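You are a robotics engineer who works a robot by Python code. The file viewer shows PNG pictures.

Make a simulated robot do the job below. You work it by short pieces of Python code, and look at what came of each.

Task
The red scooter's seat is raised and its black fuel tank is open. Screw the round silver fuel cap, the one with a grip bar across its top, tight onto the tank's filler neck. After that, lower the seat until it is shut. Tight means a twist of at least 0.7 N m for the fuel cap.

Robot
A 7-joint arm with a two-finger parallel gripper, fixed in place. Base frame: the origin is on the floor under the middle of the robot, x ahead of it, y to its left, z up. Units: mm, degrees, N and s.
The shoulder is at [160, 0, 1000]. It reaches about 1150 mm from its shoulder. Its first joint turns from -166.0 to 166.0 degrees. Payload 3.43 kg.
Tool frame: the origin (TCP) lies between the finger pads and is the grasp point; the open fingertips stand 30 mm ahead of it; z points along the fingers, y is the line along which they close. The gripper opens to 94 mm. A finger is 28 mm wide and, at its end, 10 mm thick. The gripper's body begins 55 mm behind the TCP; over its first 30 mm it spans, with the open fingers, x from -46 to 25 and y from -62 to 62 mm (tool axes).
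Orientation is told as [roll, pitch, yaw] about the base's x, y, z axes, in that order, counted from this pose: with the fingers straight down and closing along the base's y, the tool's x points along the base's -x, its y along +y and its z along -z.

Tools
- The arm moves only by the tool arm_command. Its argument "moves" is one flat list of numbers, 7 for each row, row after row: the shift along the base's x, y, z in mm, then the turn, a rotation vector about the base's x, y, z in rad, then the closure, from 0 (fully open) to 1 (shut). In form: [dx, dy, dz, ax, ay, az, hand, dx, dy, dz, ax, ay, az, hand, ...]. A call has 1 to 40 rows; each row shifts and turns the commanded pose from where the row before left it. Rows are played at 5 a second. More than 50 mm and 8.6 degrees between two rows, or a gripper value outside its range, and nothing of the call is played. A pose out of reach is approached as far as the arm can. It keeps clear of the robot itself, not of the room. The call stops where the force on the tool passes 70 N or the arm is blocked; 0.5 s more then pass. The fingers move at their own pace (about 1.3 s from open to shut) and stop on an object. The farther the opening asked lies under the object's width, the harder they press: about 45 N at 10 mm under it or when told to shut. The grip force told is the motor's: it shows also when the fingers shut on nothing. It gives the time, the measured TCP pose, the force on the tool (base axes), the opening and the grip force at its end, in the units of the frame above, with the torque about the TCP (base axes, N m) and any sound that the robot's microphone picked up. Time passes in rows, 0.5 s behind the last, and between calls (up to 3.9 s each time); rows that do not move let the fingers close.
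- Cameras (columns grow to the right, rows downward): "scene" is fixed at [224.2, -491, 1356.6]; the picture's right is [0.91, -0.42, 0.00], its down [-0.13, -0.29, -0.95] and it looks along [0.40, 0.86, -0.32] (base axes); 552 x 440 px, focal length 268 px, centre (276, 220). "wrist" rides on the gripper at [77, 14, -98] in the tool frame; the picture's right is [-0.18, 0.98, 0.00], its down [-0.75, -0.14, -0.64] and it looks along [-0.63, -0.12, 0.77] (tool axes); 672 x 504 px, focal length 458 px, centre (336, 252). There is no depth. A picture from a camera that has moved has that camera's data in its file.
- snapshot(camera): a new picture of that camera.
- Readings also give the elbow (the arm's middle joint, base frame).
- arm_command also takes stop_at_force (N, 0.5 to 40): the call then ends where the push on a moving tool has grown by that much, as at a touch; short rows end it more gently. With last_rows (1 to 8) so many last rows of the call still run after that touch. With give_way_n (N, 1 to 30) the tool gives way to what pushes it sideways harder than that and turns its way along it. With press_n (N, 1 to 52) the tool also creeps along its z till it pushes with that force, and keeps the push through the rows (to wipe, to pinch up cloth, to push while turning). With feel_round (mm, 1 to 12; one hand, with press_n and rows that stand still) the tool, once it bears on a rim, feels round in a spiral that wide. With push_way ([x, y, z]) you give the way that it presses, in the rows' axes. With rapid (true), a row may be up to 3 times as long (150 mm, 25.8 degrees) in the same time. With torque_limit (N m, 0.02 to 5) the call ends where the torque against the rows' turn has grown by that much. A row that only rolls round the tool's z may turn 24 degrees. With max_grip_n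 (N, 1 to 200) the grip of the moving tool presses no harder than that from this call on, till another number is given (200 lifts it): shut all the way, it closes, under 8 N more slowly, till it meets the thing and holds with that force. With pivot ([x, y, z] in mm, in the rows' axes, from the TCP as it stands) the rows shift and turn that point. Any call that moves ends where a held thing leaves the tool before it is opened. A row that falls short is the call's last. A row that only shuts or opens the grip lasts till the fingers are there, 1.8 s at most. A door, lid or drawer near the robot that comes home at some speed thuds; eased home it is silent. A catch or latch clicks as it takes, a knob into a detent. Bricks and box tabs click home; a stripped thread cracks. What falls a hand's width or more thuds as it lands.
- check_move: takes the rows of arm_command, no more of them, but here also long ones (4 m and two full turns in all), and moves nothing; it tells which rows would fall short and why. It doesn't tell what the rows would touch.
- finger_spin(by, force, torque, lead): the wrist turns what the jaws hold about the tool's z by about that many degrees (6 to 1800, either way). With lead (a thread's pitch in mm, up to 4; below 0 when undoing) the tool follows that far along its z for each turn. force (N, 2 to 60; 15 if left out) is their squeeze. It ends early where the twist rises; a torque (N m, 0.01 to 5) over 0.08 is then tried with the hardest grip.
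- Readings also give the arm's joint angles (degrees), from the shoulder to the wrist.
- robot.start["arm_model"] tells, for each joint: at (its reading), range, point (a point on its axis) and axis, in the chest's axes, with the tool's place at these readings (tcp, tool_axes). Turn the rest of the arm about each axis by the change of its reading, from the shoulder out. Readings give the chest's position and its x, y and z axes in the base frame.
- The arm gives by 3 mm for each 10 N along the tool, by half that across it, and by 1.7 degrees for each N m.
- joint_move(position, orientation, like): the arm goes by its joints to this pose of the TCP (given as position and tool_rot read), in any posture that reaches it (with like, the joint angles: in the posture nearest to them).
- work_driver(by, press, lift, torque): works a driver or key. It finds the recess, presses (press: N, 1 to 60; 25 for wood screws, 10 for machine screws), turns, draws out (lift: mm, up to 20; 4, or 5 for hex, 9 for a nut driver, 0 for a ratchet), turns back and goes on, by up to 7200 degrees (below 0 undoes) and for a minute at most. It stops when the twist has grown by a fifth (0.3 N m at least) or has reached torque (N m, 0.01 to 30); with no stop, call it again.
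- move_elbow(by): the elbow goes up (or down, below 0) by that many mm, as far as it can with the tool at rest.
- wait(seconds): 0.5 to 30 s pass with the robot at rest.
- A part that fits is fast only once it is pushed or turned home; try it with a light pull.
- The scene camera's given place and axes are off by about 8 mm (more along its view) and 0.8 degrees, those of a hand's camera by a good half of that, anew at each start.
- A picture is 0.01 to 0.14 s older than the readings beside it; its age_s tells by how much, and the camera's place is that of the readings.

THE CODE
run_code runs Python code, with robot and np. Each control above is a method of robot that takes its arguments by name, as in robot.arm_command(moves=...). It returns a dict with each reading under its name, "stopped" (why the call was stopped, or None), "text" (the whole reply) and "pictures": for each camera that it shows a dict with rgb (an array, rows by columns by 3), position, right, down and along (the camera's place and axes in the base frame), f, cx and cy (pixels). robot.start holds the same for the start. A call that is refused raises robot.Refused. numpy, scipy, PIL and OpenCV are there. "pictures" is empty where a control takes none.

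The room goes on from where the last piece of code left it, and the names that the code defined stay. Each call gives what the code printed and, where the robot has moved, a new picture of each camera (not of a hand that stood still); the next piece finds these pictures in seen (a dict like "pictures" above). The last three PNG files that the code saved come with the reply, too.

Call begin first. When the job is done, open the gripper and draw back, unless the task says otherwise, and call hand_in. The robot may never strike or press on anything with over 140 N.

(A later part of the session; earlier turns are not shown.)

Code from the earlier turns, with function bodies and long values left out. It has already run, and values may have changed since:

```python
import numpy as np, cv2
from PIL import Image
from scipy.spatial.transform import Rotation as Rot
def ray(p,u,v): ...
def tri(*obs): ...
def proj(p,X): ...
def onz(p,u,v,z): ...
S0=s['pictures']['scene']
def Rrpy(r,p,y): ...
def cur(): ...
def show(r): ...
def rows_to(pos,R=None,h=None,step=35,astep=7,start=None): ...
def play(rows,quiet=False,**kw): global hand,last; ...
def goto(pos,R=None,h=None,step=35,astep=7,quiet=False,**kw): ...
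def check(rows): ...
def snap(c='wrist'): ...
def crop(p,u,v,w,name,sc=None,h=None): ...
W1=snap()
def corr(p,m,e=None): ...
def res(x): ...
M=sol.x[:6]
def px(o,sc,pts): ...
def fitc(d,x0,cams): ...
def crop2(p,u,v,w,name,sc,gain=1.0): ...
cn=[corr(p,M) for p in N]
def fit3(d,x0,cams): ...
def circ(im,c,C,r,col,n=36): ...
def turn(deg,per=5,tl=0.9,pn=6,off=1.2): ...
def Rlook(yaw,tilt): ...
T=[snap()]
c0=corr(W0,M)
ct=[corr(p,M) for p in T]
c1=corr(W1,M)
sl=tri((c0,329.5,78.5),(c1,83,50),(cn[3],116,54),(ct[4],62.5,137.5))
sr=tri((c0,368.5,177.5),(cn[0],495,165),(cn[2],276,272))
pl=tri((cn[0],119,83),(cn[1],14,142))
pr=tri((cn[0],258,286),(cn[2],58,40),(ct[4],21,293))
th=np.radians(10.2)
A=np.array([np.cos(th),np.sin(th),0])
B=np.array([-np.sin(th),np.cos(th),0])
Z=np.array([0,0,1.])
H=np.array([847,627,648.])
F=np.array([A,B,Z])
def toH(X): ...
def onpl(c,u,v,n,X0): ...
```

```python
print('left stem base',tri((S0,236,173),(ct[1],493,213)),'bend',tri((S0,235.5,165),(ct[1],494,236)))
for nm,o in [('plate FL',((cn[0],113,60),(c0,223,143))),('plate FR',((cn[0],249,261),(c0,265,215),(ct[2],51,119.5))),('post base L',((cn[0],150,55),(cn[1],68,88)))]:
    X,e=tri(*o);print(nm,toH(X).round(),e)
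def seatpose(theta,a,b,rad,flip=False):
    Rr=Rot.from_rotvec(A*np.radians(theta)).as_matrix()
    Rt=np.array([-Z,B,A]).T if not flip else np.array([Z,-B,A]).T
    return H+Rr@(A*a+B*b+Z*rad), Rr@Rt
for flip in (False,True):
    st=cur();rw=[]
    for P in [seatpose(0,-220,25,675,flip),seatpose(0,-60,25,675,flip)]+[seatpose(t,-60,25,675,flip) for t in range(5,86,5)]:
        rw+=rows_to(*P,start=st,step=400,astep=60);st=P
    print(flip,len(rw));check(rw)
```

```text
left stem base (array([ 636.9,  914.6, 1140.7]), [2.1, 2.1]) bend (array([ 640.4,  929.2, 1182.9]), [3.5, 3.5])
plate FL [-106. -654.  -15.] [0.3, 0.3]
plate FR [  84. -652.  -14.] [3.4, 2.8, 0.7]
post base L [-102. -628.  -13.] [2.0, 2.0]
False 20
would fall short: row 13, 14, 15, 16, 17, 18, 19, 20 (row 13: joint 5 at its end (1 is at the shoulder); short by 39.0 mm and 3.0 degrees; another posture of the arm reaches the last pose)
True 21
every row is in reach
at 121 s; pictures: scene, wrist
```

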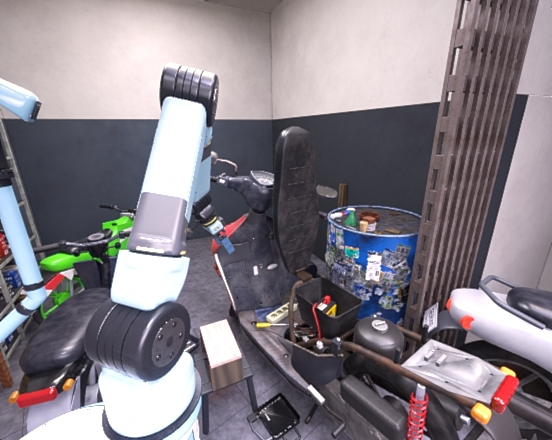

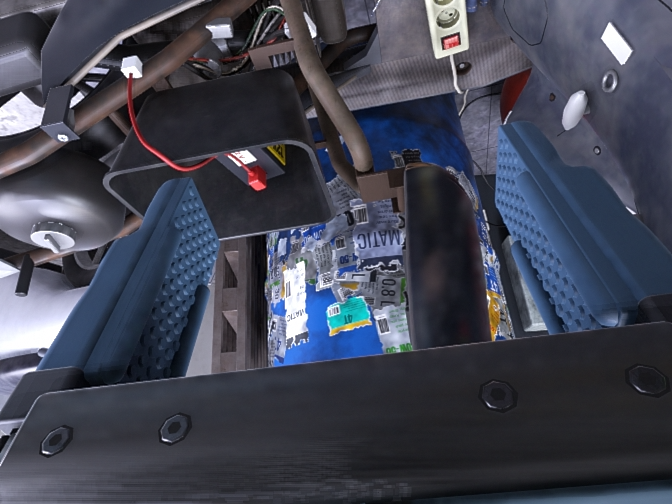

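```python
P=seatpose(0,-230,25,675,True)
mid=(np.array([520,520,1250.]),P[1])
rw=rows_to(*mid,astep=6)+rows_to(*P,start=mid,step=25)
c=check(rw)
if 'every row' in c['text']:
    r=play(rw);robot.wait(seconds=0.5);T.append(snap())
```

```text
every row is in reach
{'t': 132.1, 'position': [618.6, 609.7, 1320.8], 'tool_rot': [-130.7, 89.9, 59.4], 'wrist_force': [-0.4, 0.7, -0.1], 'moment': [0.0, 0.01, -0.04], 'finger_gap': 93.6, 'finger_force': 0.0, 'joint angles': [-93.7, 22.7, -37.1, 93.8, 83.0, -47.5, 120.3], 'elbow': [170.5, 225.3, 1445.2], 'stopped': None}
  >> ["joints allow a turn about the tool's z of: [50.0, -290.0]"]
at 133 s; pictures: scene, wrist
```

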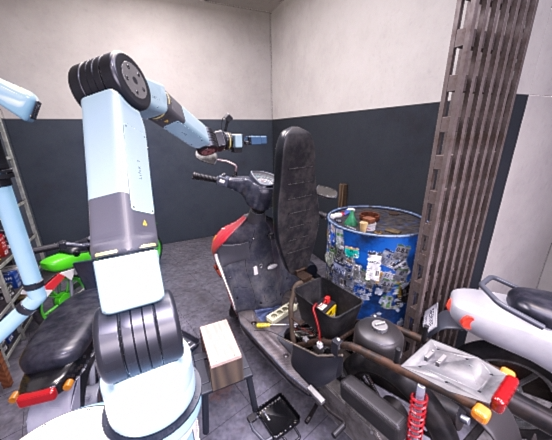

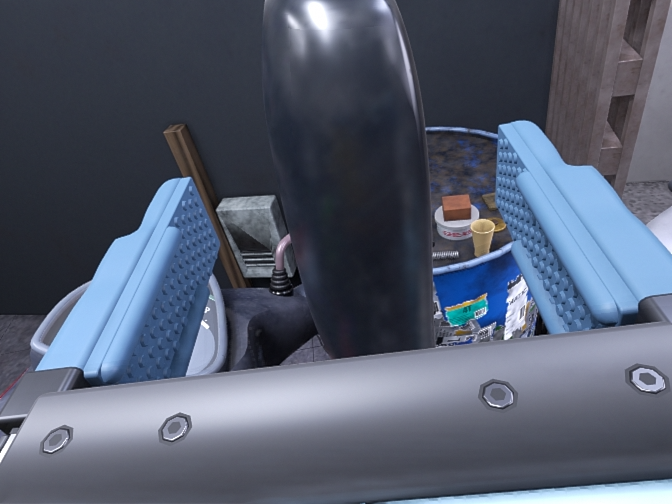

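```python
c5=corr(T[5],M);print('cam',toH(c5['position']).round(),'tcp',toH(cur()[0]).round(1))
g=cv2.cvtColor(T[5]['rgb'],cv2.COLOR_RGB2GRAY)
for u,v in [(266,3),(262,40),(264,90),(272,150),(288,230),(300,290)]:
    print('top',[toH(onpl(c5,u,v,A,H+A*a0)).round() for a0 in (0,-30,-60)])
for u,v in [(396,3),(409,35),(421,90),(429,170),(433,260)]:
    print('under',[toH(onpl(c5,u,v,A,H+A*a0)).round() for a0 in (0,-50,-90)])
st=cur();rw=[]
for P in [seatpose(0,-65,25,675,True)]+[seatpose(t,-65,25,675,True) for t in range(3,88,3)]:
    rw+=rows_to(*P,start=st,step=400,astep=60);st=P
check(rw)
Image.fromarray(np.clip(T[5]['rgb']*1.6,0,255).astype(np.uint8)).resize((1344,1008),Image.LANCZOS).save('c1.png')
```

```text
cam [-326.   11.  752.] tcp [-227.9   23.4  672.8]
top [array([ -0.,  66., 700.]), array([-30.,  61., 704.]), array([-60.,  56., 709.])]
top [array([ -0.,  75., 679.]), array([-30.,  69., 686.]), array([-60.,  63., 692.])]
top [array([  0.,  83., 646.]), array([-30.,  76., 656.]), array([-60.,  70., 666.])]
top [array([  0.,  90., 600.]), array([-30.,  83., 614.]), array([-60.,  76., 628.])]
top [array([  0.,  97., 523.]), array([-30.,  90., 544.]), array([-60.,  82., 565.])]
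top [array([  0., 104., 449.]), array([-30.,  96., 477.]), array([-60.,  87., 505.])]
under [array([  0., -15., 684.]), array([-50., -11., 695.]), array([-90.,  -8., 703.])]
under [array([  0., -22., 664.]), array([-50., -17., 677.]), array([-90., -13., 688.])]
under [array([  0., -27., 626.]), array([-50., -21., 645.]), array([-90., -16., 661.])]
under [array([  0., -29., 560.]), array([-50., -23., 589.]), array([-90., -18., 613.])]
under [array([  0., -27., 464.]), array([-50., -21., 508.]), array([-90., -16., 543.])]
would fall short: row 30 (row 30: joint 2, 7 at its end (1 is at the shoulder); short by 27.0 mm and 3.0 degrees; another posture of the arm reaches the last pose)
at 133 s; pictures: scene, wrist, c1.png
```

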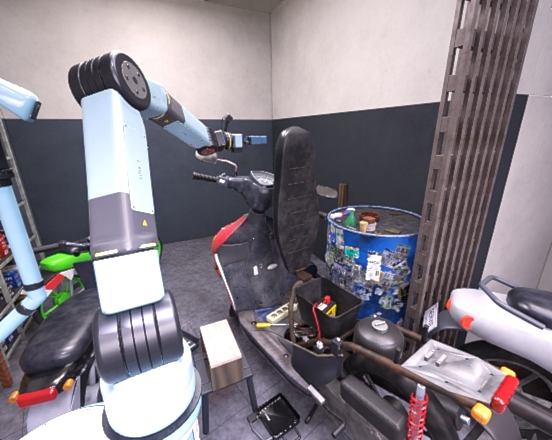

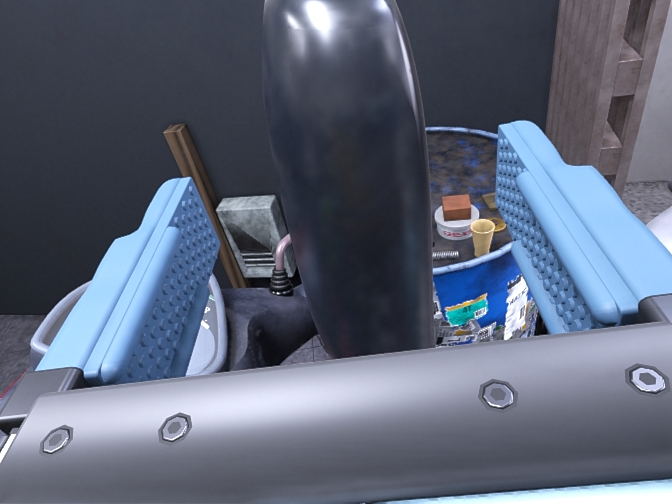

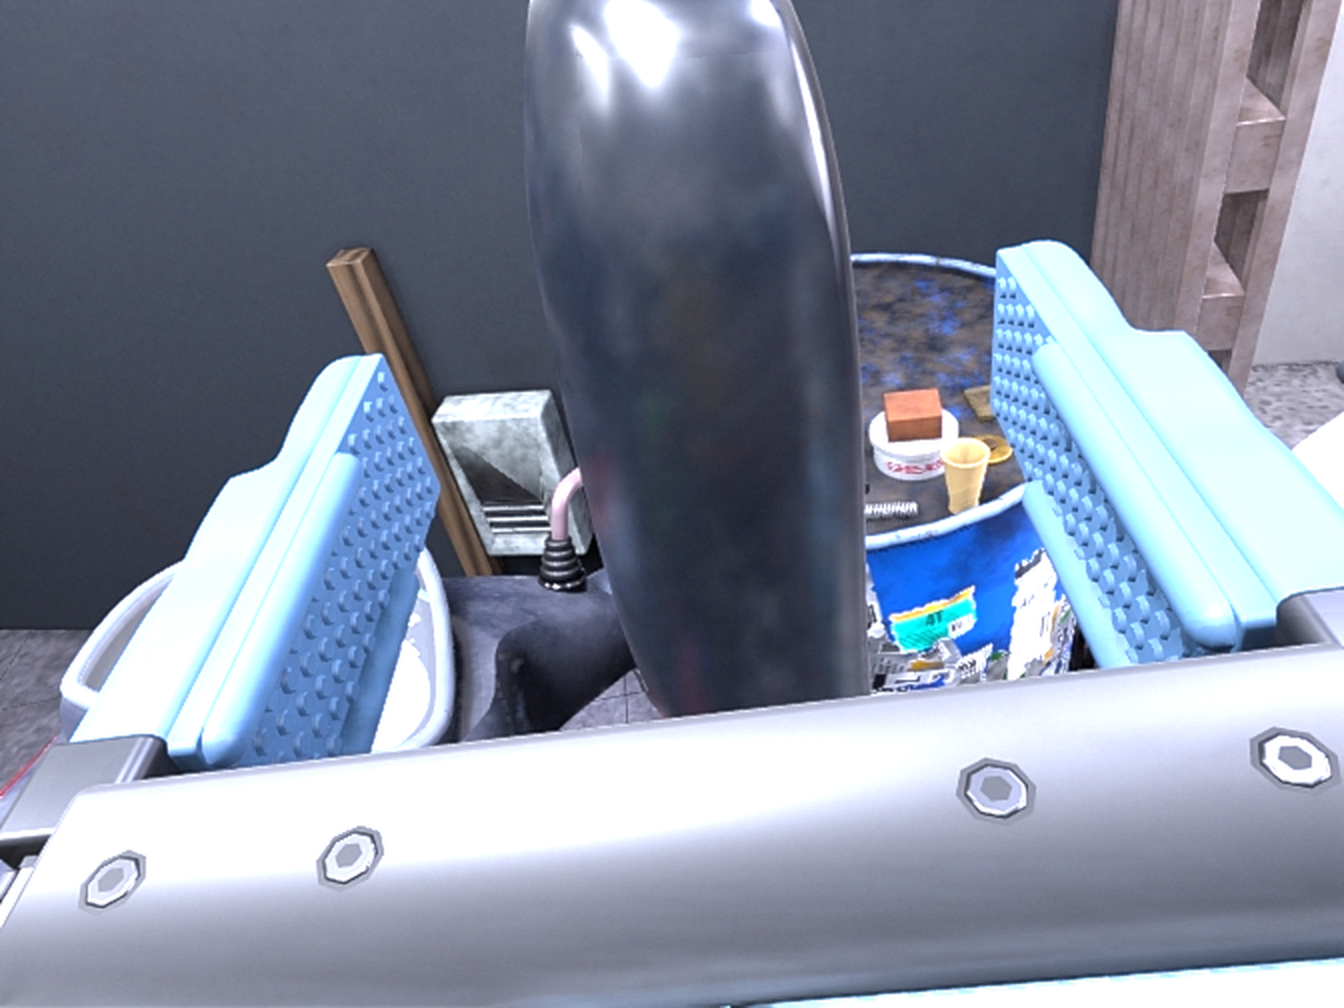

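```python
rw=[[0,0,0,*(-A*np.radians(7.5)),0]]*24
c=check(rw)
if 'every row' in c['text']:
    r=play(rw)
    r=goto(*seatpose(0,-200,27,677))
    st=cur();rw=[]
    for P in [seatpose(0,-65,27,677)]+[seatpose(t,-65,27,677) for t in range(3,91,3)]+[seatpose(90,-200,27,677)]:
        rw+=rows_to(*P,start=st,step=400,astep=60);st=P
    check(rw)
```

```text
every row is in reach
{'t': 137.8, 'position': [616.3, 609.8, 1321.2], 'tool_rot': [12.7, -89.5, -2.3], 'wrist_force': [0.4, 0.4, 1.0], 'moment': [0.02, 0.04, 0.01], 'finger_gap': 93.6, 'finger_force': 0.1, 'joint angles': [-97.9, 23.7, -42.9, 93.8, 85.2, -44.9, -60.1], 'elbow': [157.4, 231.9, 1441.4], 'stopped': None}
  >> ["joints allow a turn about the tool's z of: [230.0, -110.0]"]
{'t': 138.5, 'position': [645.7, 618.9, 1327.8], 'tool_rot': [-85.3, -89.8, 95.5], 'wrist_force': [-0.3, -0.1, -0.6], 'moment': [0.01, -0.04, -0.01], 'finger_gap': 93.6, 'finger_force': 0.0, 'joint angles': [-95.4, 26.4, -44.1, 90.0, 86.6, -41.5, -61.3], 'elbow': [167.6, 250.5, 1431.7], 'stopped': None}
  >> ["joints allow a turn about the tool's z of: [230.0, -110.0]"]
every row is in reach
at 138 s; pictures: scene, wrist
```

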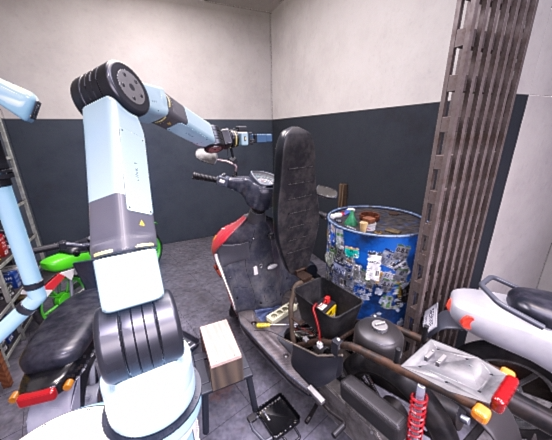

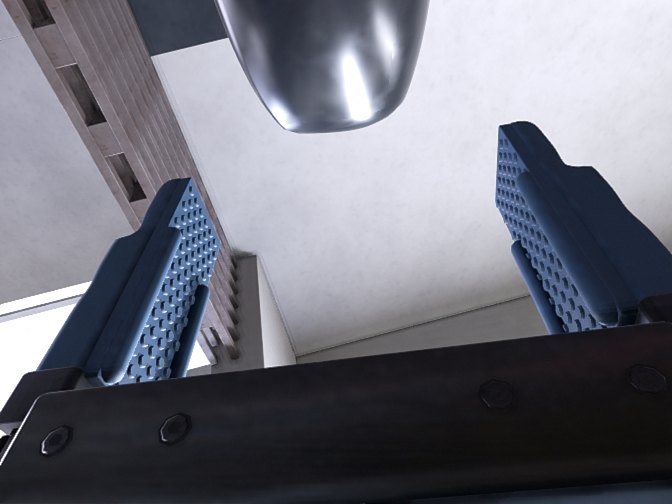

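```python
print(toH(cur()[0]).round(1))
r=goto(*seatpose(0,-120,27,675),step=10,stop_at_force=4)
print(toH(cur()[0]).round(1))
robot.wait(seconds=0.5);T.append(snap())
```

```text
[-199.6   27.7  679.8]
{'t': 142.2, 'position': [726.7, 632.8, 1321.5], 'tool_rot': [138.4, -89.8, -128.2], 'wrist_force': [-0.9, -0.1, 0.2], 'moment': [0.02, 0.04, -0.01], 'finger_gap': 93.6, 'finger_force': 0.0, 'joint angles': [-85.7, 32.6, -42.4, 81.6, 87.9, -35.0, -61.2], 'elbow': [210.5, 291.5, 1402.7], 'stopped': None}
  >> ["joints allow a turn about the tool's z of: [230.0, -110.0]"]
[-117.4   27.   673.5]
at 143 s; pictures: scene, wrist
```

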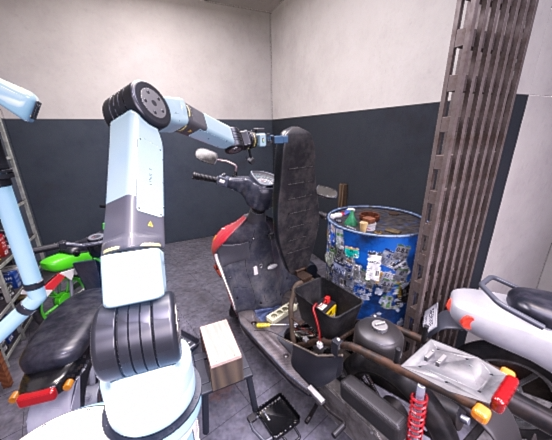

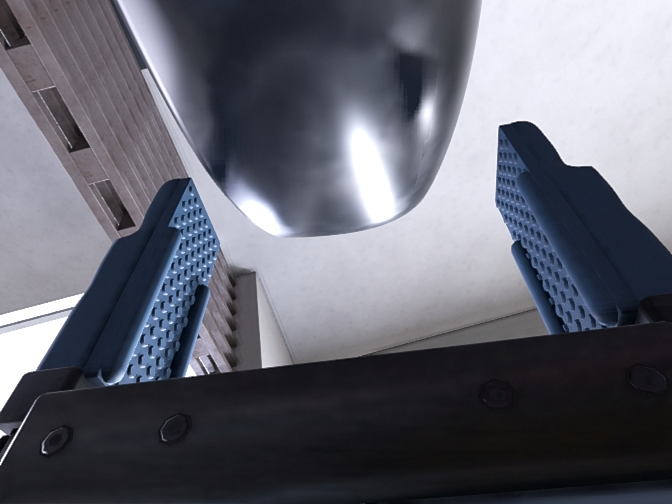

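```python
r=play([[*(-B*3),0,0,0,0]],quiet=True)
r=play([[*(A*4),0,0,0,0]]*14,stop_at_force=4)
print(toH(cur()[0]).round(1))
```

```text
{'t': 145.8, 'position': [757.9, 633.1, 1321.5], 'tool_rot': [132.0, -89.6, -121.6], 'wrist_force': [-0.1, 1.0, -0.1], 'moment': [0.03, -0.01, 0.04], 'finger_gap': 93.5, 'finger_force': 0.7, 'joint angles': [-82.5, 34.8, -42.5, 78.1, 89.4, -32.3, -62.1], 'elbow': [230.6, 303.6, 1392.3], 'stopped': "stopped in row 10: the force on the tool changed by as much as was asked; the commanded pose now lies on the row's line, as far along as the tool got"}
  >> ["joints allow a turn about the tool's z of: [230.0, -110.0]", "stopped in row 10: the force on the tool changed by as much as was asked; the commanded pose now lies on the row's line, as far along as the tool got"]
[-86.6  21.8 673.5]
at 146 s; pictures: scene, wrist
```

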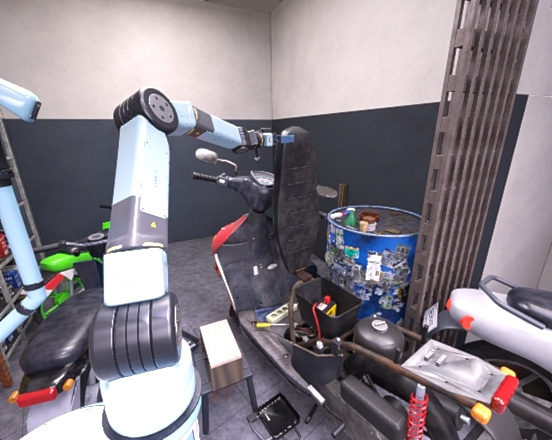

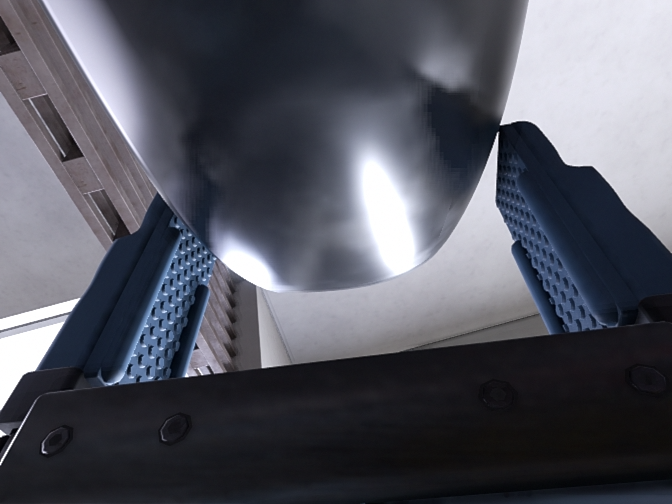

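```python
r=play([[*(B*2+Z*3),0,0,0,0]]*2,stop_at_force=4)
r=play([[*(A*2.5),0,0,0,0]]*9,stop_at_force=4)
print(toH(cur()[0]).round(1))
```

```text
{'t': 146.6, 'position': [757.6, 636.1, 1326.3], 'tool_rot': [132.5, -89.7, -122.2], 'wrist_force': [0.8, 0.2, 0.2], 'moment': [-0.02, -0.01, 0.0], 'finger_gap': 93.3, 'finger_force': 0.0, 'joint angles': [-82.2, 34.8, -41.9, 77.1, 90.8, -32.5, -63.9], 'elbow': [233.8, 302.1, 1391.3], 'stopped': None}
  >> ["joints allow a turn about the tool's z of: [280.0, -100.0]"]
{'t': 148.9, 'position': [779.3, 643.1, 1328.1], 'tool_rot': [134.2, -89.6, -123.8], 'wrist_force': [0.2, -0.4, 0.6], 'moment': [-0.04, 0.02, 0.03], 'finger_gap': 93.3, 'finger_force': 0.0, 'joint angles': [-79.1, 36.6, -40.7, 73.5, 92.7, -31.4, -66.0], 'elbow': [248.5, 313.9, 1380.0], 'stopped': None}
  >> ["joints allow a turn about the tool's z of: [240.0, -100.0]"]
[-63.8  27.8 680.1]
at 149 s; pictures: scene, wrist
```

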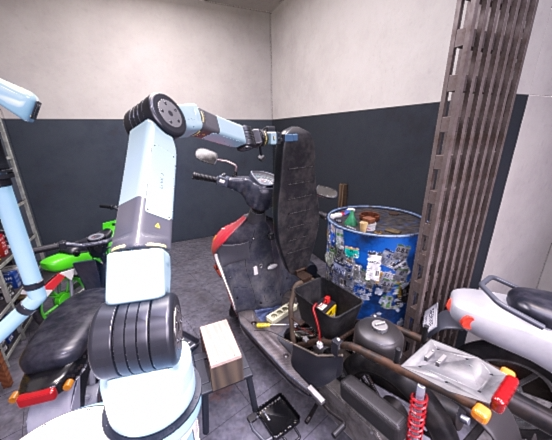

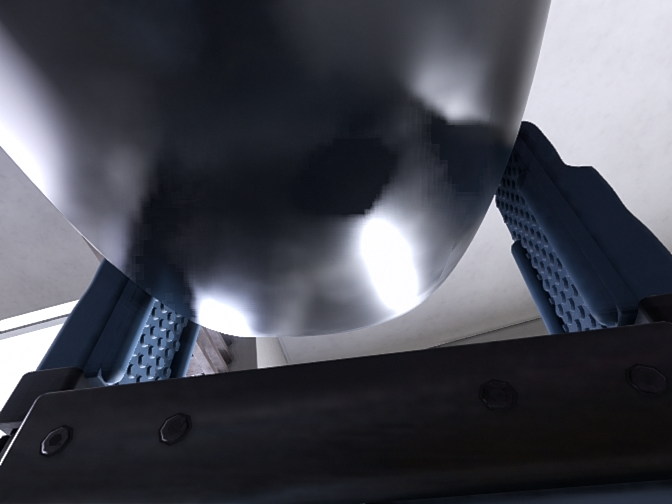

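```python
r=play([[0,0,0,0,0,0,1]]*4,max_grip_n=20)
print(toH(cur()[0]).round(1))
theta=0.0
def arc(dt,per=1.5,h=1,**kw):
    global theta
    n=max(1,int(round(abs(dt)/per)));d=np.radians(dt/n)
    p,_=cur();Rr=Rot.from_rotvec(A*d).as_matrix();rw=[]
    for i in range(n):
        q=H+Rr@(p-H);rw.append([*(q-p),*(A*d),h]);p=q
    rw+=[[0,0,0,0,0,0,h]]*2
    r=play(rw,quiet=True,**kw)
    p,Rt=cur();q=toH(p)
    theta=np.degrees(np.arctan2(-q[1],q[2])+np.arctan2(27.8,680.1))
    rad=p-H-A*q[0];L=np.linalg.norm(rad);rad/=L;tan=np.cross(A,rad)
    f=np.array(r.get('mean force',r['wrist_force']))
    print('theta %.1f L %.1f a %.1f  F(a,rad,closing) %s'%(theta,L,q[0],np.round([f@A,f@rad,f@tan],1)),'M',r['moment'],'gap',r['finger_gap'],r['finger_force'],'J',r['joint angles'],'elbow',r['elbow'],r['stopped'],[l for l in r['text'].split('\n') if not l.startswith(('t:','position','tool_rot','wrist_force','moment','finger_','joint','elbow','chest','mean'))])
    return r
r=arc(3,per=0.5)
```

```text
{'t': 150.2, 'position': [779.7, 643.6, 1328.4], 'tool_rot': [139.5, -89.5, -128.8], 'wrist_force': [-0.5, 0.8, 0.2], 'moment': [0.26, -0.01, 0.3], 'finger_gap': 89.5, 'finger_force': 17.2, 'joint angles': [-79.2, 36.6, -40.8, 73.6, 92.0, -31.0, -65.2], 'elbow': [248.5, 313.9, 1380.0], 'stopped': None}
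  >> ['mean force: [-0.16, 0.61, 0.23]', "joints allow a turn about the tool's z of: [240.0, -100.0]"]
[-63.3  28.3 680.4]
theta 3.1 L 680.0 a -62.7  F(a,rad,closing) [ 3.5  1.1 -0.5] M [0.35, -0.14, 0.85] gap 89.2 16.9 J [-79.9, 33.9, -42.8, 78.9, 84.6, -29.1, -55.3] elbow [241.2, 291.6, 1393.5] None []
at 152 s; pictures: scene, wrist
```

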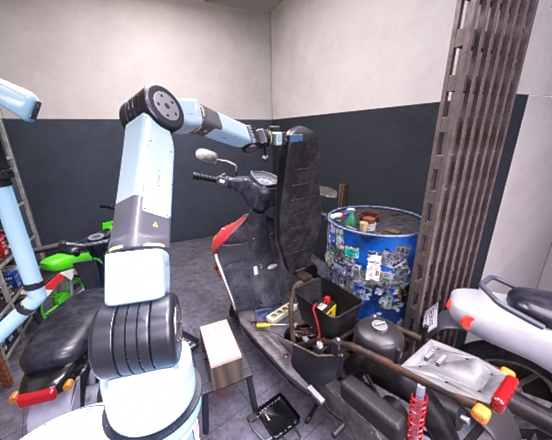

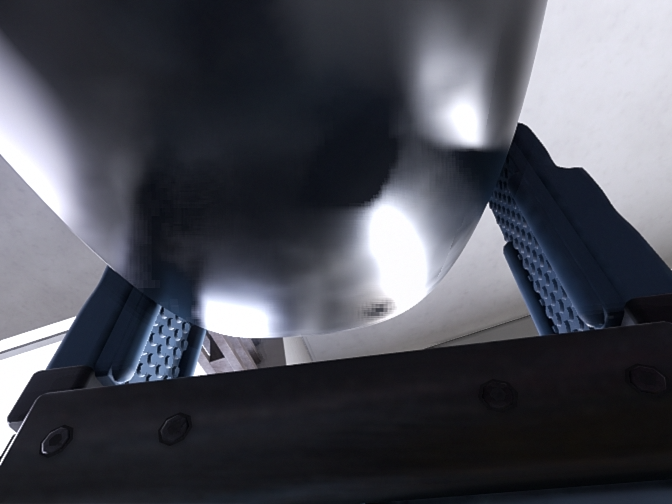

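```python
for k in range(3):
    r=arc(8,per=1.0)
    if r['stopped'] or np.linalg.norm(r['wrist_force'])>25 or r['finger_gap']<80: break
```

```text
theta 11.2 L 680.4 a -63.0  F(a,rad,closing) [ 3.  -0.1  0.9] M [0.32, -0.22, 0.87] gap 88.6 17.8 J [-79.5, 27.3, -45.9, 90.8, 65.1, -27.1, -30.2] elbow [235.2, 241.9, 1427.5] None []
theta 19.2 L 680.3 a -63.1  F(a,rad,closing) [3.8 2.  3.1] M [0.14, -0.24, 0.56] gap 88.0 17.7 J [-71.8, 20.8, -40.7, 100.7, 45.8, -30.6, -8.2] elbow [251.7, 189.0, 1452.1] None []
theta 27.2 L 680.9 a -62.2  F(a,rad,closing) [3.8 1.1 3.4] M [0.29, -0.44, 0.72] gap 87.4 16.7 J [-61.2, 17.1, -35.2, 108.9, 29.0, -34.9, 12.5] elbow [268.2, 143.7, 1466.3] None []
at 159 s; pictures: scene, wrist
```

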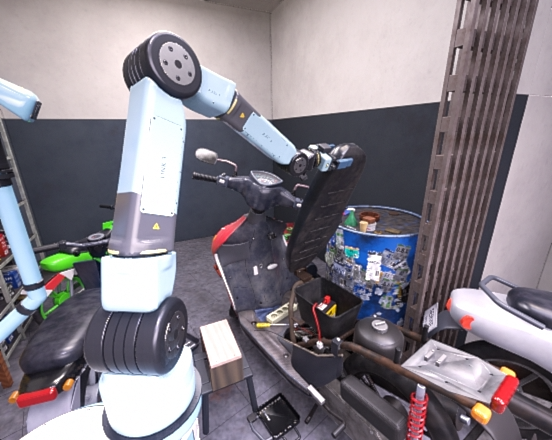

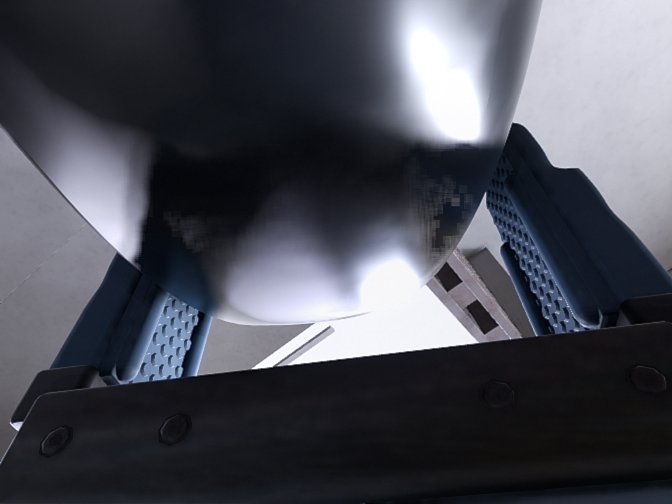

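```python
th=np.radians(11.2);A=np.array([np.cos(th),np.sin(th),0]);B=np.array([-np.sin(th),np.cos(th),0]);F=np.array([A,B,Z])
r=play([[*(A*1.5),0,0,0,1]]*3+[[0,0,0,0,0,0,1]]*2)
Wa=snap()
for k in range(2):
    r=arc(8,per=1.0)
    if r['stopped'] or np.linalg.norm(r['wrist_force'])>25 or r['finger_gap']<80: break
```

```text
{'t': 159.8, 'position': [836.6, 333.7, 1265.7], 'tool_rot': [91.9, -62.8, -81.0], 'wrist_force': [-5.6, -6.7, 1.7], 'moment': [0.09, -0.22, 0.5], 'finger_gap': 87.8, 'finger_force': 18.4, 'joint angles': [-61.4, 17.2, -35.4, 108.7, 29.9, -34.6, 11.8], 'elbow': [270.0, 145.7, 1466.0], 'stopped': None}
  >> ['mean force: [-6.01, -7.3, 0.99]', "joints allow a turn about the tool's z of: [180.0, -350.0]"]
theta 35.1 L 680.3 a -67.2  F(a,rad,closing) [-6.3  3.5  5.1] M [0.62, -0.7, 0.96] gap 87.5 18.8 J [-50.5, 17.1, -31.9, 115.1, 13.8, -40.2, 33.7] elbow [295.0, 127.0, 1463.7] None []
theta 43.1 L 680.0 a -67.4  F(a,rad,closing) [-7.7  6.7  7.2] M [0.34, -0.68, 0.71] gap 87.5 18.7 J [-39.6, 20.3, -28.5, 119.6, 2.8, -48.3, 51.0] elbow [330.7, 118.9, 1451.6] None []
at 164 s; pictures: scene, wrist
```

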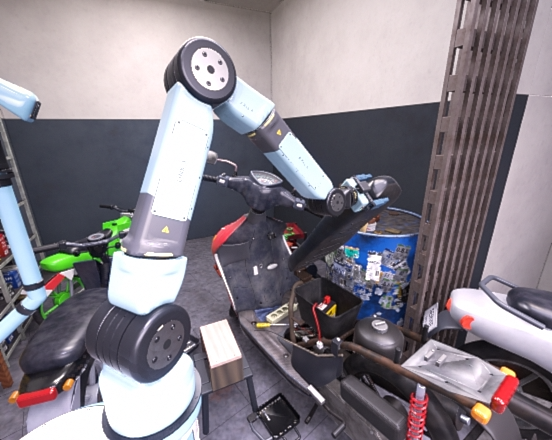

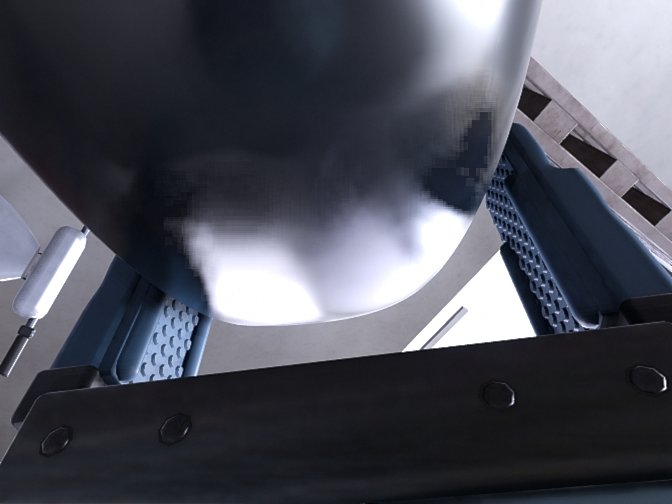

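```python
for k in range(3):
    r=arc(10,per=1.0)
    if r['stopped'] or np.linalg.norm(r['wrist_force'])>28 or r['finger_gap']<82: break
Image.fromarray(snap('scene')['rgb'][220:440,260:540]).resize((1120,880),Image.LANCZOS).save('c1.png')
```

```text
theta 53.2 L 682.1 a -65.9  F(a,rad,closing) [-5.1  7.   5.4] M [0.63, -0.78, 0.43] gap 87.3 18.1 J [-27.8, 28.2, -26.0, 122.4, -6.7, -60.5, 69.0] elbow [409.5, 111.7, 1421.5] None []
theta 63.5 L 681.2 a -67.2  F(a,rad,closing) [-10.3   9.8   5.8] M [0.47, -0.52, 0.18] gap 87.9 18.7 J [-18.4, 39.4, -23.6, 121.6, -10.7, -72.2, 81.9] elbow [491.6, 93.5, 1361.0] None []
theta 73.4 L 682.0 a -66.3  F(a,rad,closing) [-4.6  8.4  6. ] M [0.36, -0.9, 0.11] gap 87.9 18.7 J [-10.7, 51.8, -19.9, 117.7, -11.5, -81.8, 91.0] elbow [571.6, 63.0, 1278.7] None []
at 172 s; pictures: scene, wrist, c1.png
```

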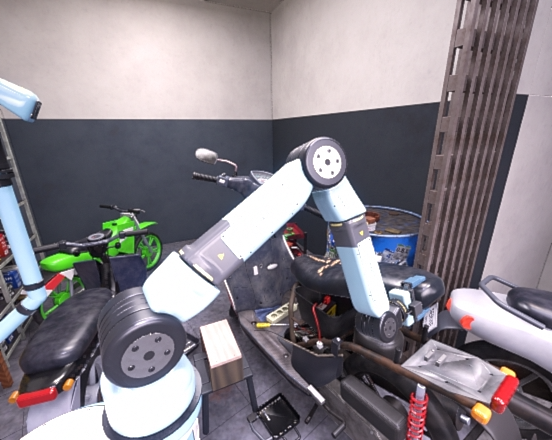

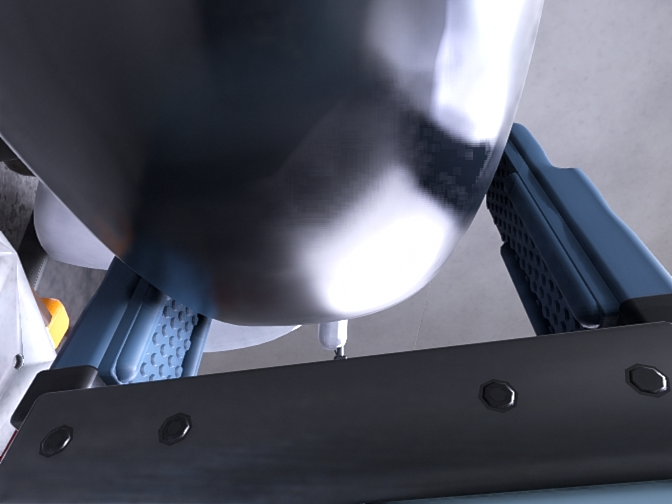

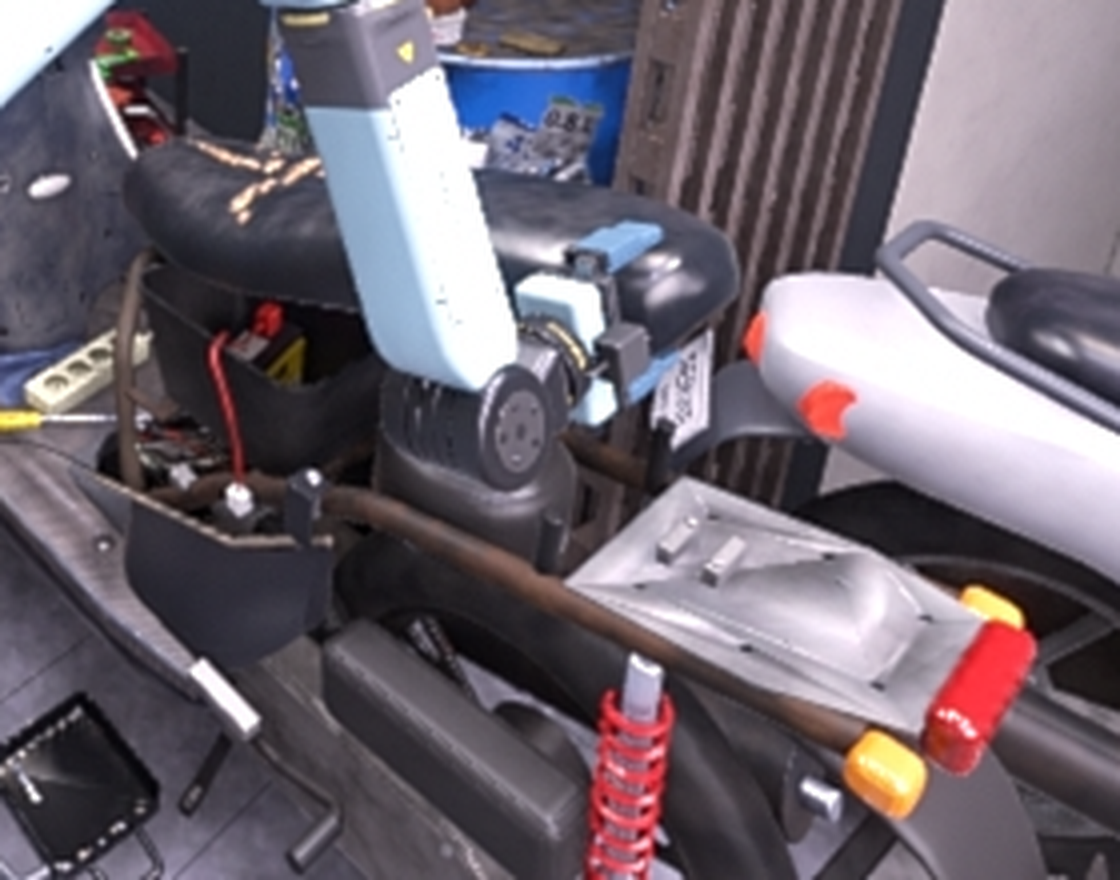

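```python
r=play([[*(-B*1.0-A*0.3),0,0,0,1]]*2,quiet=True)
r=arc(7,per=0.7)
r=arc(3,per=0.3,stop_at_force=8)
if not r['stopped']: r=arc(4,per=0.2,stop_at_force=8)
Image.fromarray(snap('scene')['rgb'][220:440,260:540]).resize((1120,880),Image.LANCZOS).save('c1.png')
```

```text
theta 80.7 L 681.8 a -67.2  F(a,rad,closing) [-6.1  8.1  5.9] M [0.42, -0.64, -0.02] gap 87.6 19.6 J [-6.2, 60.8, -16.9, 113.0, -11.8, -86.4, 96.2] elbow [615.2, 34.9, 1206.6] None []
theta 83.5 L 682.4 a -67.3  F(a,rad,closing) [-5.   8.4  5.5] M [0.49, -0.74, -0.11] gap 87.6 19.9 J [-4.6, 64.7, -15.6, 110.5, -11.8, -87.7, 98.2] elbow [628.9, 25.7, 1175.5] None []
theta 84.5 L 681.3 a -68.2  F(a,rad,closing) [-1.8  2.2 -0.7] M [0.18, -0.47, 0.09] gap 87.4 18.4 J [-3.7, 66.0, -14.8, 109.6, -12.3, -88.5, 98.8] elbow [633.9, 19.2, 1164.3] stopped in row 8: the force on the tool changed by as much as was asked; the commanded pose now lies on the row's line, as far along as the tool got ["stopped in row 8: the force on the tool changed by as much as was asked; the commanded pose now lies on the row's line, as far along as the tool got"]
at 179 s; pictures: scene, wrist, c1.png
```

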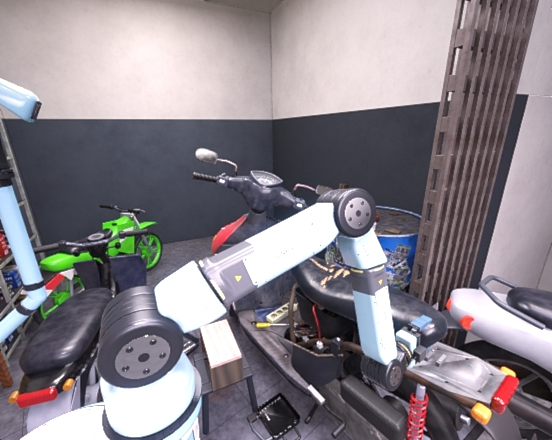

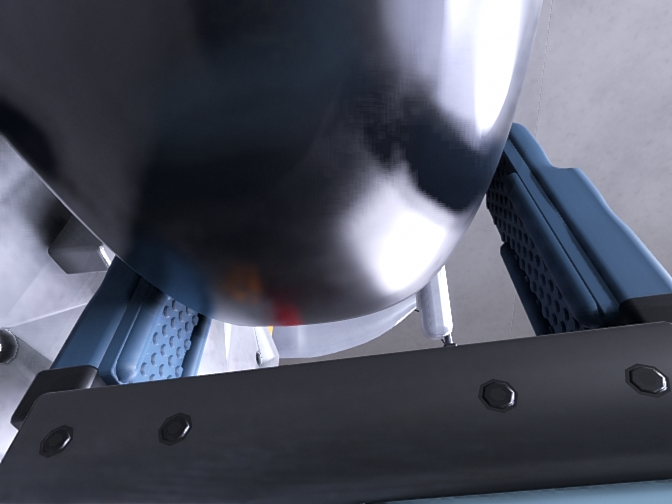

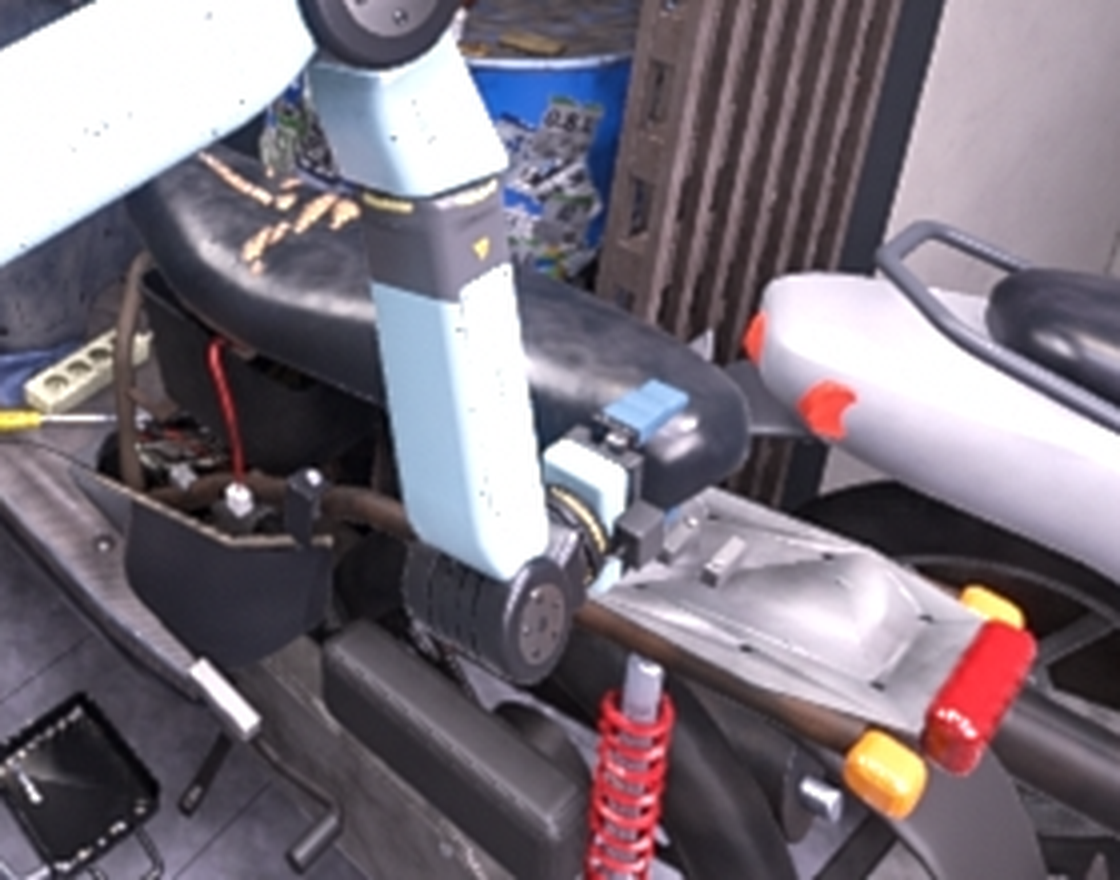

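```python
def fm(n=6):
    fs=[];ms=[]
    for i in range(n):
        q=robot.wait(seconds=0.5);fs.append(q['wrist_force']);ms.append(q['moment'])
    return np.mean(fs,0),np.mean(ms,0),q
f0,m0,q=fm(4);print(f0,m0,q['position'])
r=play([[0,0,-0.5,0,0,0,1]]*4+[[0,0,0,0,0,0,1]]*2)
f1,m1,q=fm(4);print(f1,m1,q['position'])
df,dm=f1-f0,m1-m0
print('df',F@df,'dm',F@dm,'arm',F@(np.cross(df,dm)/(df@df)*1000))
```

```text
[-2.65  -1.225  0.025] [ 0.2075 -0.47    0.075 ] [911.1, -48.6, 740.3]
{'t': 182.8, 'position': [911.2, -48.7, 740.2], 'tool_rot': [91.2, -5.5, -79.6], 'wrist_force': [-1.6, -0.5, 7.4], 'moment': [0.26, -0.71, 0.08], 'finger_gap': 86.8, 'finger_force': 17.3, 'joint angles': [-3.5, 66.2, -14.7, 109.3, -12.3, -89.2, 98.8], 'elbow': [631.6, 18.5, 1162.4], 'stopped': None}
  >> ['mean force: [-2.28, -0.04, 8.25]', "joints allow a turn about the tool's z of: [170.0, -340.0]"]
[-3.075 -0.325  8.3  ] [ 0.18   -0.5775  0.1025] [911.3, -48.8, 740.1]
df [-0.24209502  0.96540924  8.275     ] dm [-0.04785646 -0.10011123  0.0275    ] arm [12.30769215 -5.60494613  1.01398161]
at 185 s; pictures: scene, wrist
```

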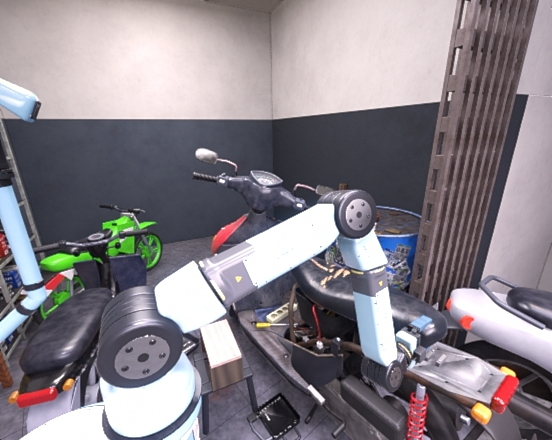

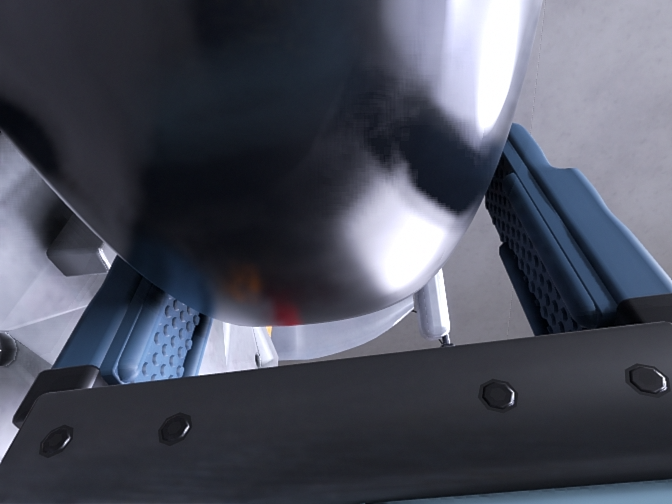

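```python
r=play([[0,0,1,0,0,0,1]]*2+[[0,0,0,0,0,0,0]]*3)
r=play([[*(-A*4),0,0,0,0]]*18,stop_at_force=8)
if not r['stopped']:
    r=play([[*(-A*15),0,0,0,0]]*5)
robot.wait(seconds=0.5)
U=[snap()]
```

```text
{'t': 186.1, 'position': [913.1, -47.4, 740.3], 'tool_rot': [90.4, -6.0, -79.6], 'wrist_force': [0.4, -0.1, -0.5], 'moment': [-0.02, -0.01, -0.01], 'finger_gap': 94.1, 'finger_force': 0.0, 'joint angles': [-3.8, 66.0, -14.9, 109.5, -12.4, -88.2, 98.5], 'elbow': [633.4, 19.2, 1167.0], 'stopped': None}
  >> ['mean force: [0.02, 0.63, -0.27]', "joints allow a turn about the tool's z of: [180.0, -340.0]"]
{'t': 190.1, 'position': [843.6, -63.5, 740.6], 'tool_rot': [90.4, -6.0, -79.6], 'wrist_force': [-0.7, 0.5, -0.8], 'moment': [-0.01, 0.01, -0.01], 'finger_gap': 94.1, 'finger_force': 0.0, 'joint angles': [-2.9, 65.3, -16.1, 118.8, -13.9, -97.0, 97.5], 'elbow': [628.2, 10.0, 1167.7], 'stopped': None}
  >> ["joints allow a turn about the tool's z of: [180.0, -340.0]"]
{'t': 191.7, 'position': [768.1, -78.3, 741.8], 'tool_rot': [90.4, -6.0, -79.5], 'wrist_force': [0.1, -0.9, -0.5], 'moment': [0.06, -0.01, -0.01], 'finger_gap': 94.1, 'finger_force': 0.1, 'joint angles': [-1.5, 65.9, -17.6, 127.6, -16.3, -106.7, 96.0], 'elbow': [628.1, -0.7, 1167.7], 'stopped': None}
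  >> ["joints allow a turn about the tool's z of: [180.0, -340.0]"]
at 192 s; pictures: scene, wrist
```

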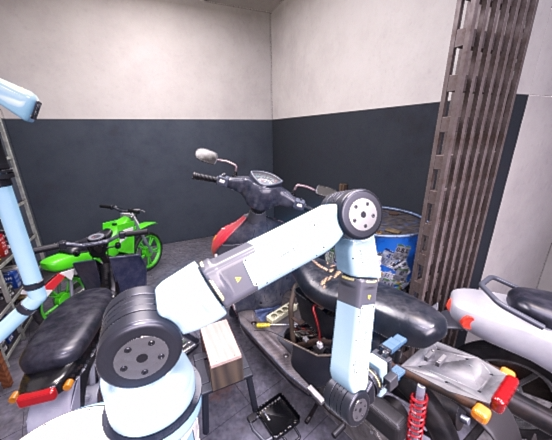

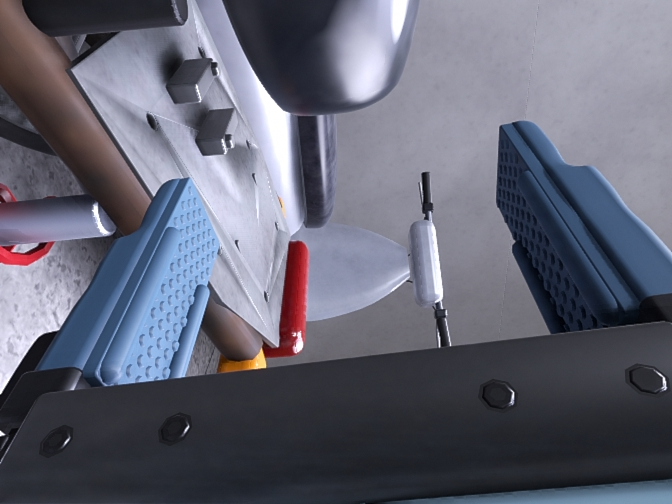

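```python
p,Rt=cur()
Rn=Rot.from_euler('z',15,degrees=True).as_matrix()@Rt
rw=rows_to(p+B*130+Z*-15,Rn,step=20)
c=check(rw)
if 'every row' in c['text']:
    r=play(rw,stop_at_force=10);robot.wait(seconds=0.5);U.append(snap())
    Image.fromarray(np.clip(U[-1]['rgb']*1.4,0,255).astype(np.uint8)).rotate(90,expand=True).resize((1008,1344),Image.LANCZOS).save('c1.png')
```

```text
every row is in reach
{'t': 197.9, 'position': [744.4, 52.0, 726.3], 'tool_rot': [90.3, -5.8, -64.8], 'wrist_force': [0.6, 0.1, 0.2], 'moment': [0.02, 0.03, -0.03], 'finger_gap': 94.1, 'finger_force': 0.0, 'joint angles': [-10.3, 67.7, -15.0, 129.1, -21.4, -110.2, 91.5], 'elbow': [633.3, 75.9, 1150.4], 'stopped': None}
  >> ["joints allow a turn about the tool's z of: [180.0, -340.0]"]
at 198 s; pictures: scene, wrist, c1.png
```

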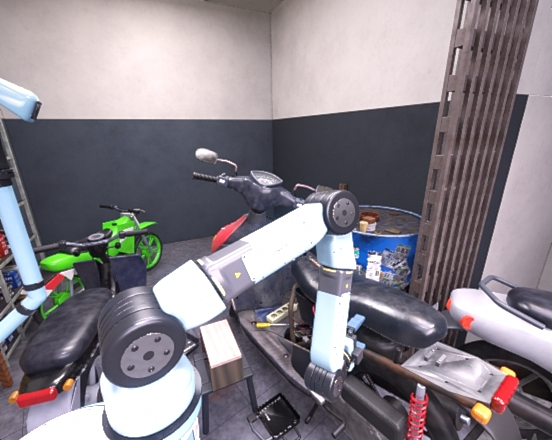

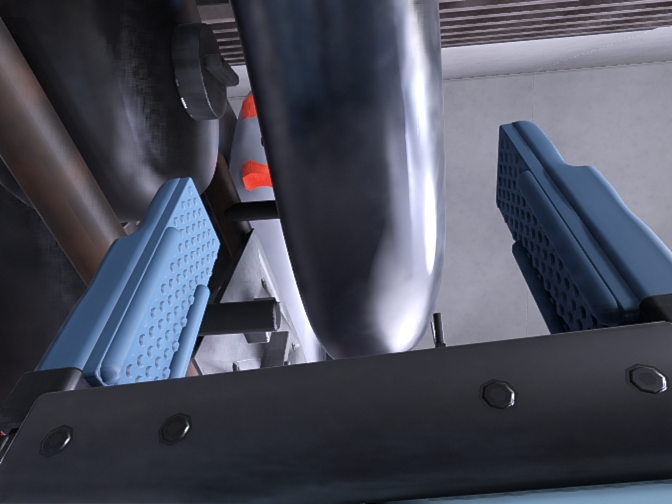

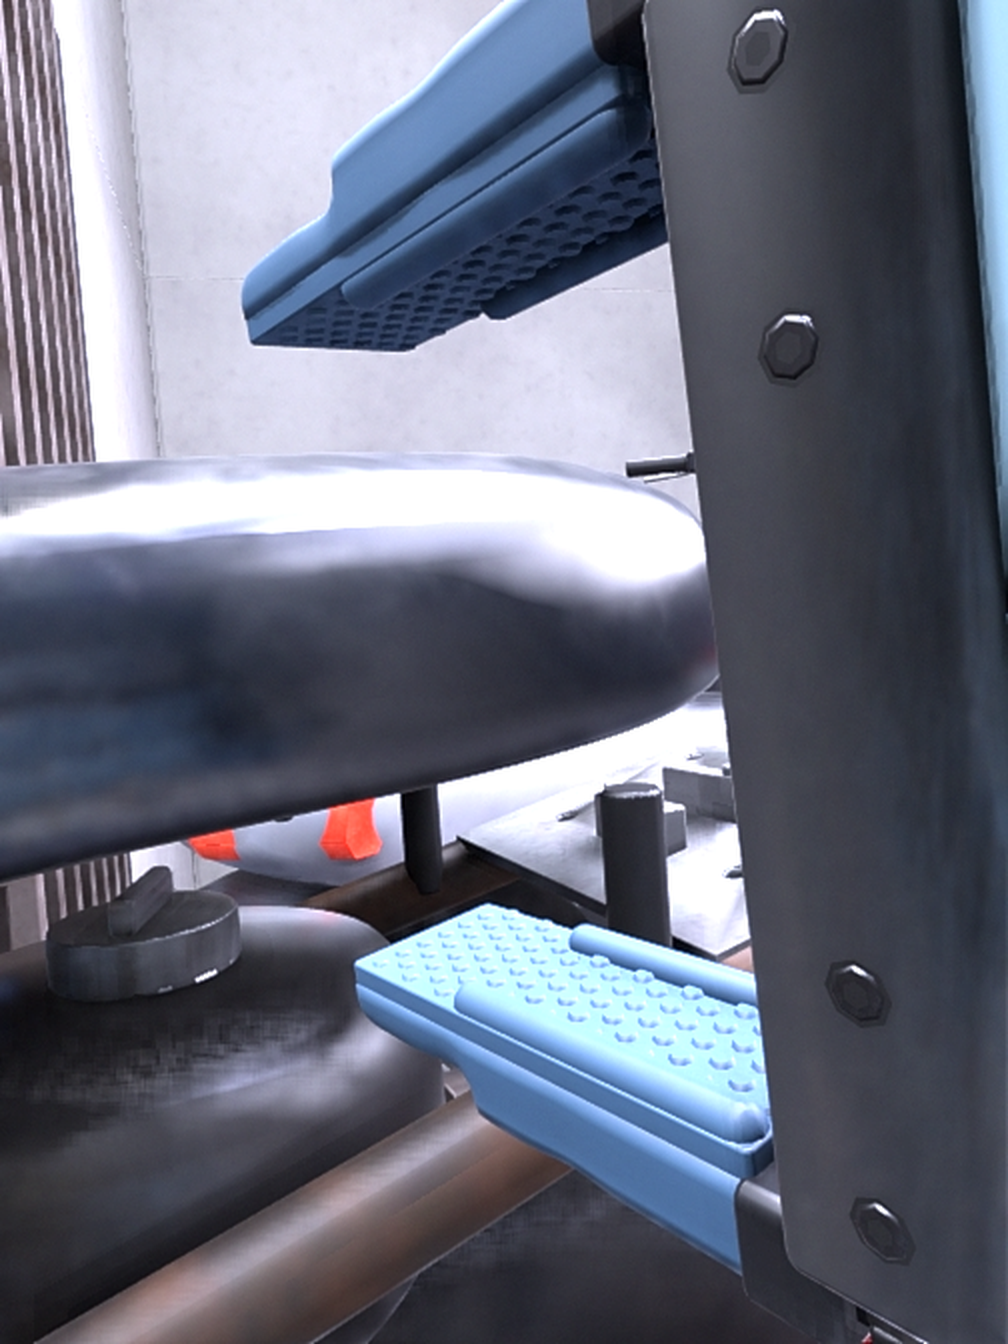

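```python
p,Rt=cur()
a=(p+np.array([-5,0,190]),Rt)
tgt=H+B*-610+Z*(880-648)
b=(np.array([850,20,930.]),Rrpy(0,0,-79));c_=(tgt,Rrpy(0,0,-79))
rw=rows_to(*a,h=0,step=25)+rows_to(*b,h=1,start=a,astep=5)+rows_to(*c_,h=1,start=b,step=20)
c=check(rw)
if 'every row' in c['text']:
    r=play(rw)
    r=play([[0,0,-3,0,0,0,1]]*28,stop_at_force=4)
```

```text
every row is in reach
{'t': 207.7, 'position': [964.5, 25.0, 880.4], 'tool_rot': [-0.1, 0.1, -79.3], 'wrist_force': [-0.2, 0.6, -0.6], 'moment': [0.0, -0.02, -0.01], 'finger_gap': 0.1, 'finger_force': 24.9, 'joint angles': [9.3, 51.4, 20.0, 72.6, -18.1, 59.2, 92.4], 'elbow': [572.2, -52.8, 1277.5], 'stopped': None}
  >> ["joints allow a turn about the tool's z of: [120.0, -290.0]"]
{'t': 212.8, 'position': [963.8, 26.1, 817.9], 'tool_rot': [-0.1, 0.0, -79.3], 'wrist_force': [-0.4, 0.4, 1.3], 'moment': [-0.01, 0.02, -0.04], 'finger_gap': 0.1, 'finger_force': 24.7, 'joint angles': [8.9, 55.3, 19.2, 73.5, -19.4, 54.5, 93.3], 'elbow': [587.7, -51.0, 1251.8], 'stopped': "stopped in row 23: the force on the tool changed by as much as was asked; the commanded pose now lies on the row's line, as far along as the tool got"}
  >> ["joints allow a turn about the tool's z of: [120.0, -290.0]", "stopped in row 23: the force on the tool changed by as much as was asked; the commanded pose now lies on the row's line, as far along as the tool got"]
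at 213 s; pictures: scene, wrist
```

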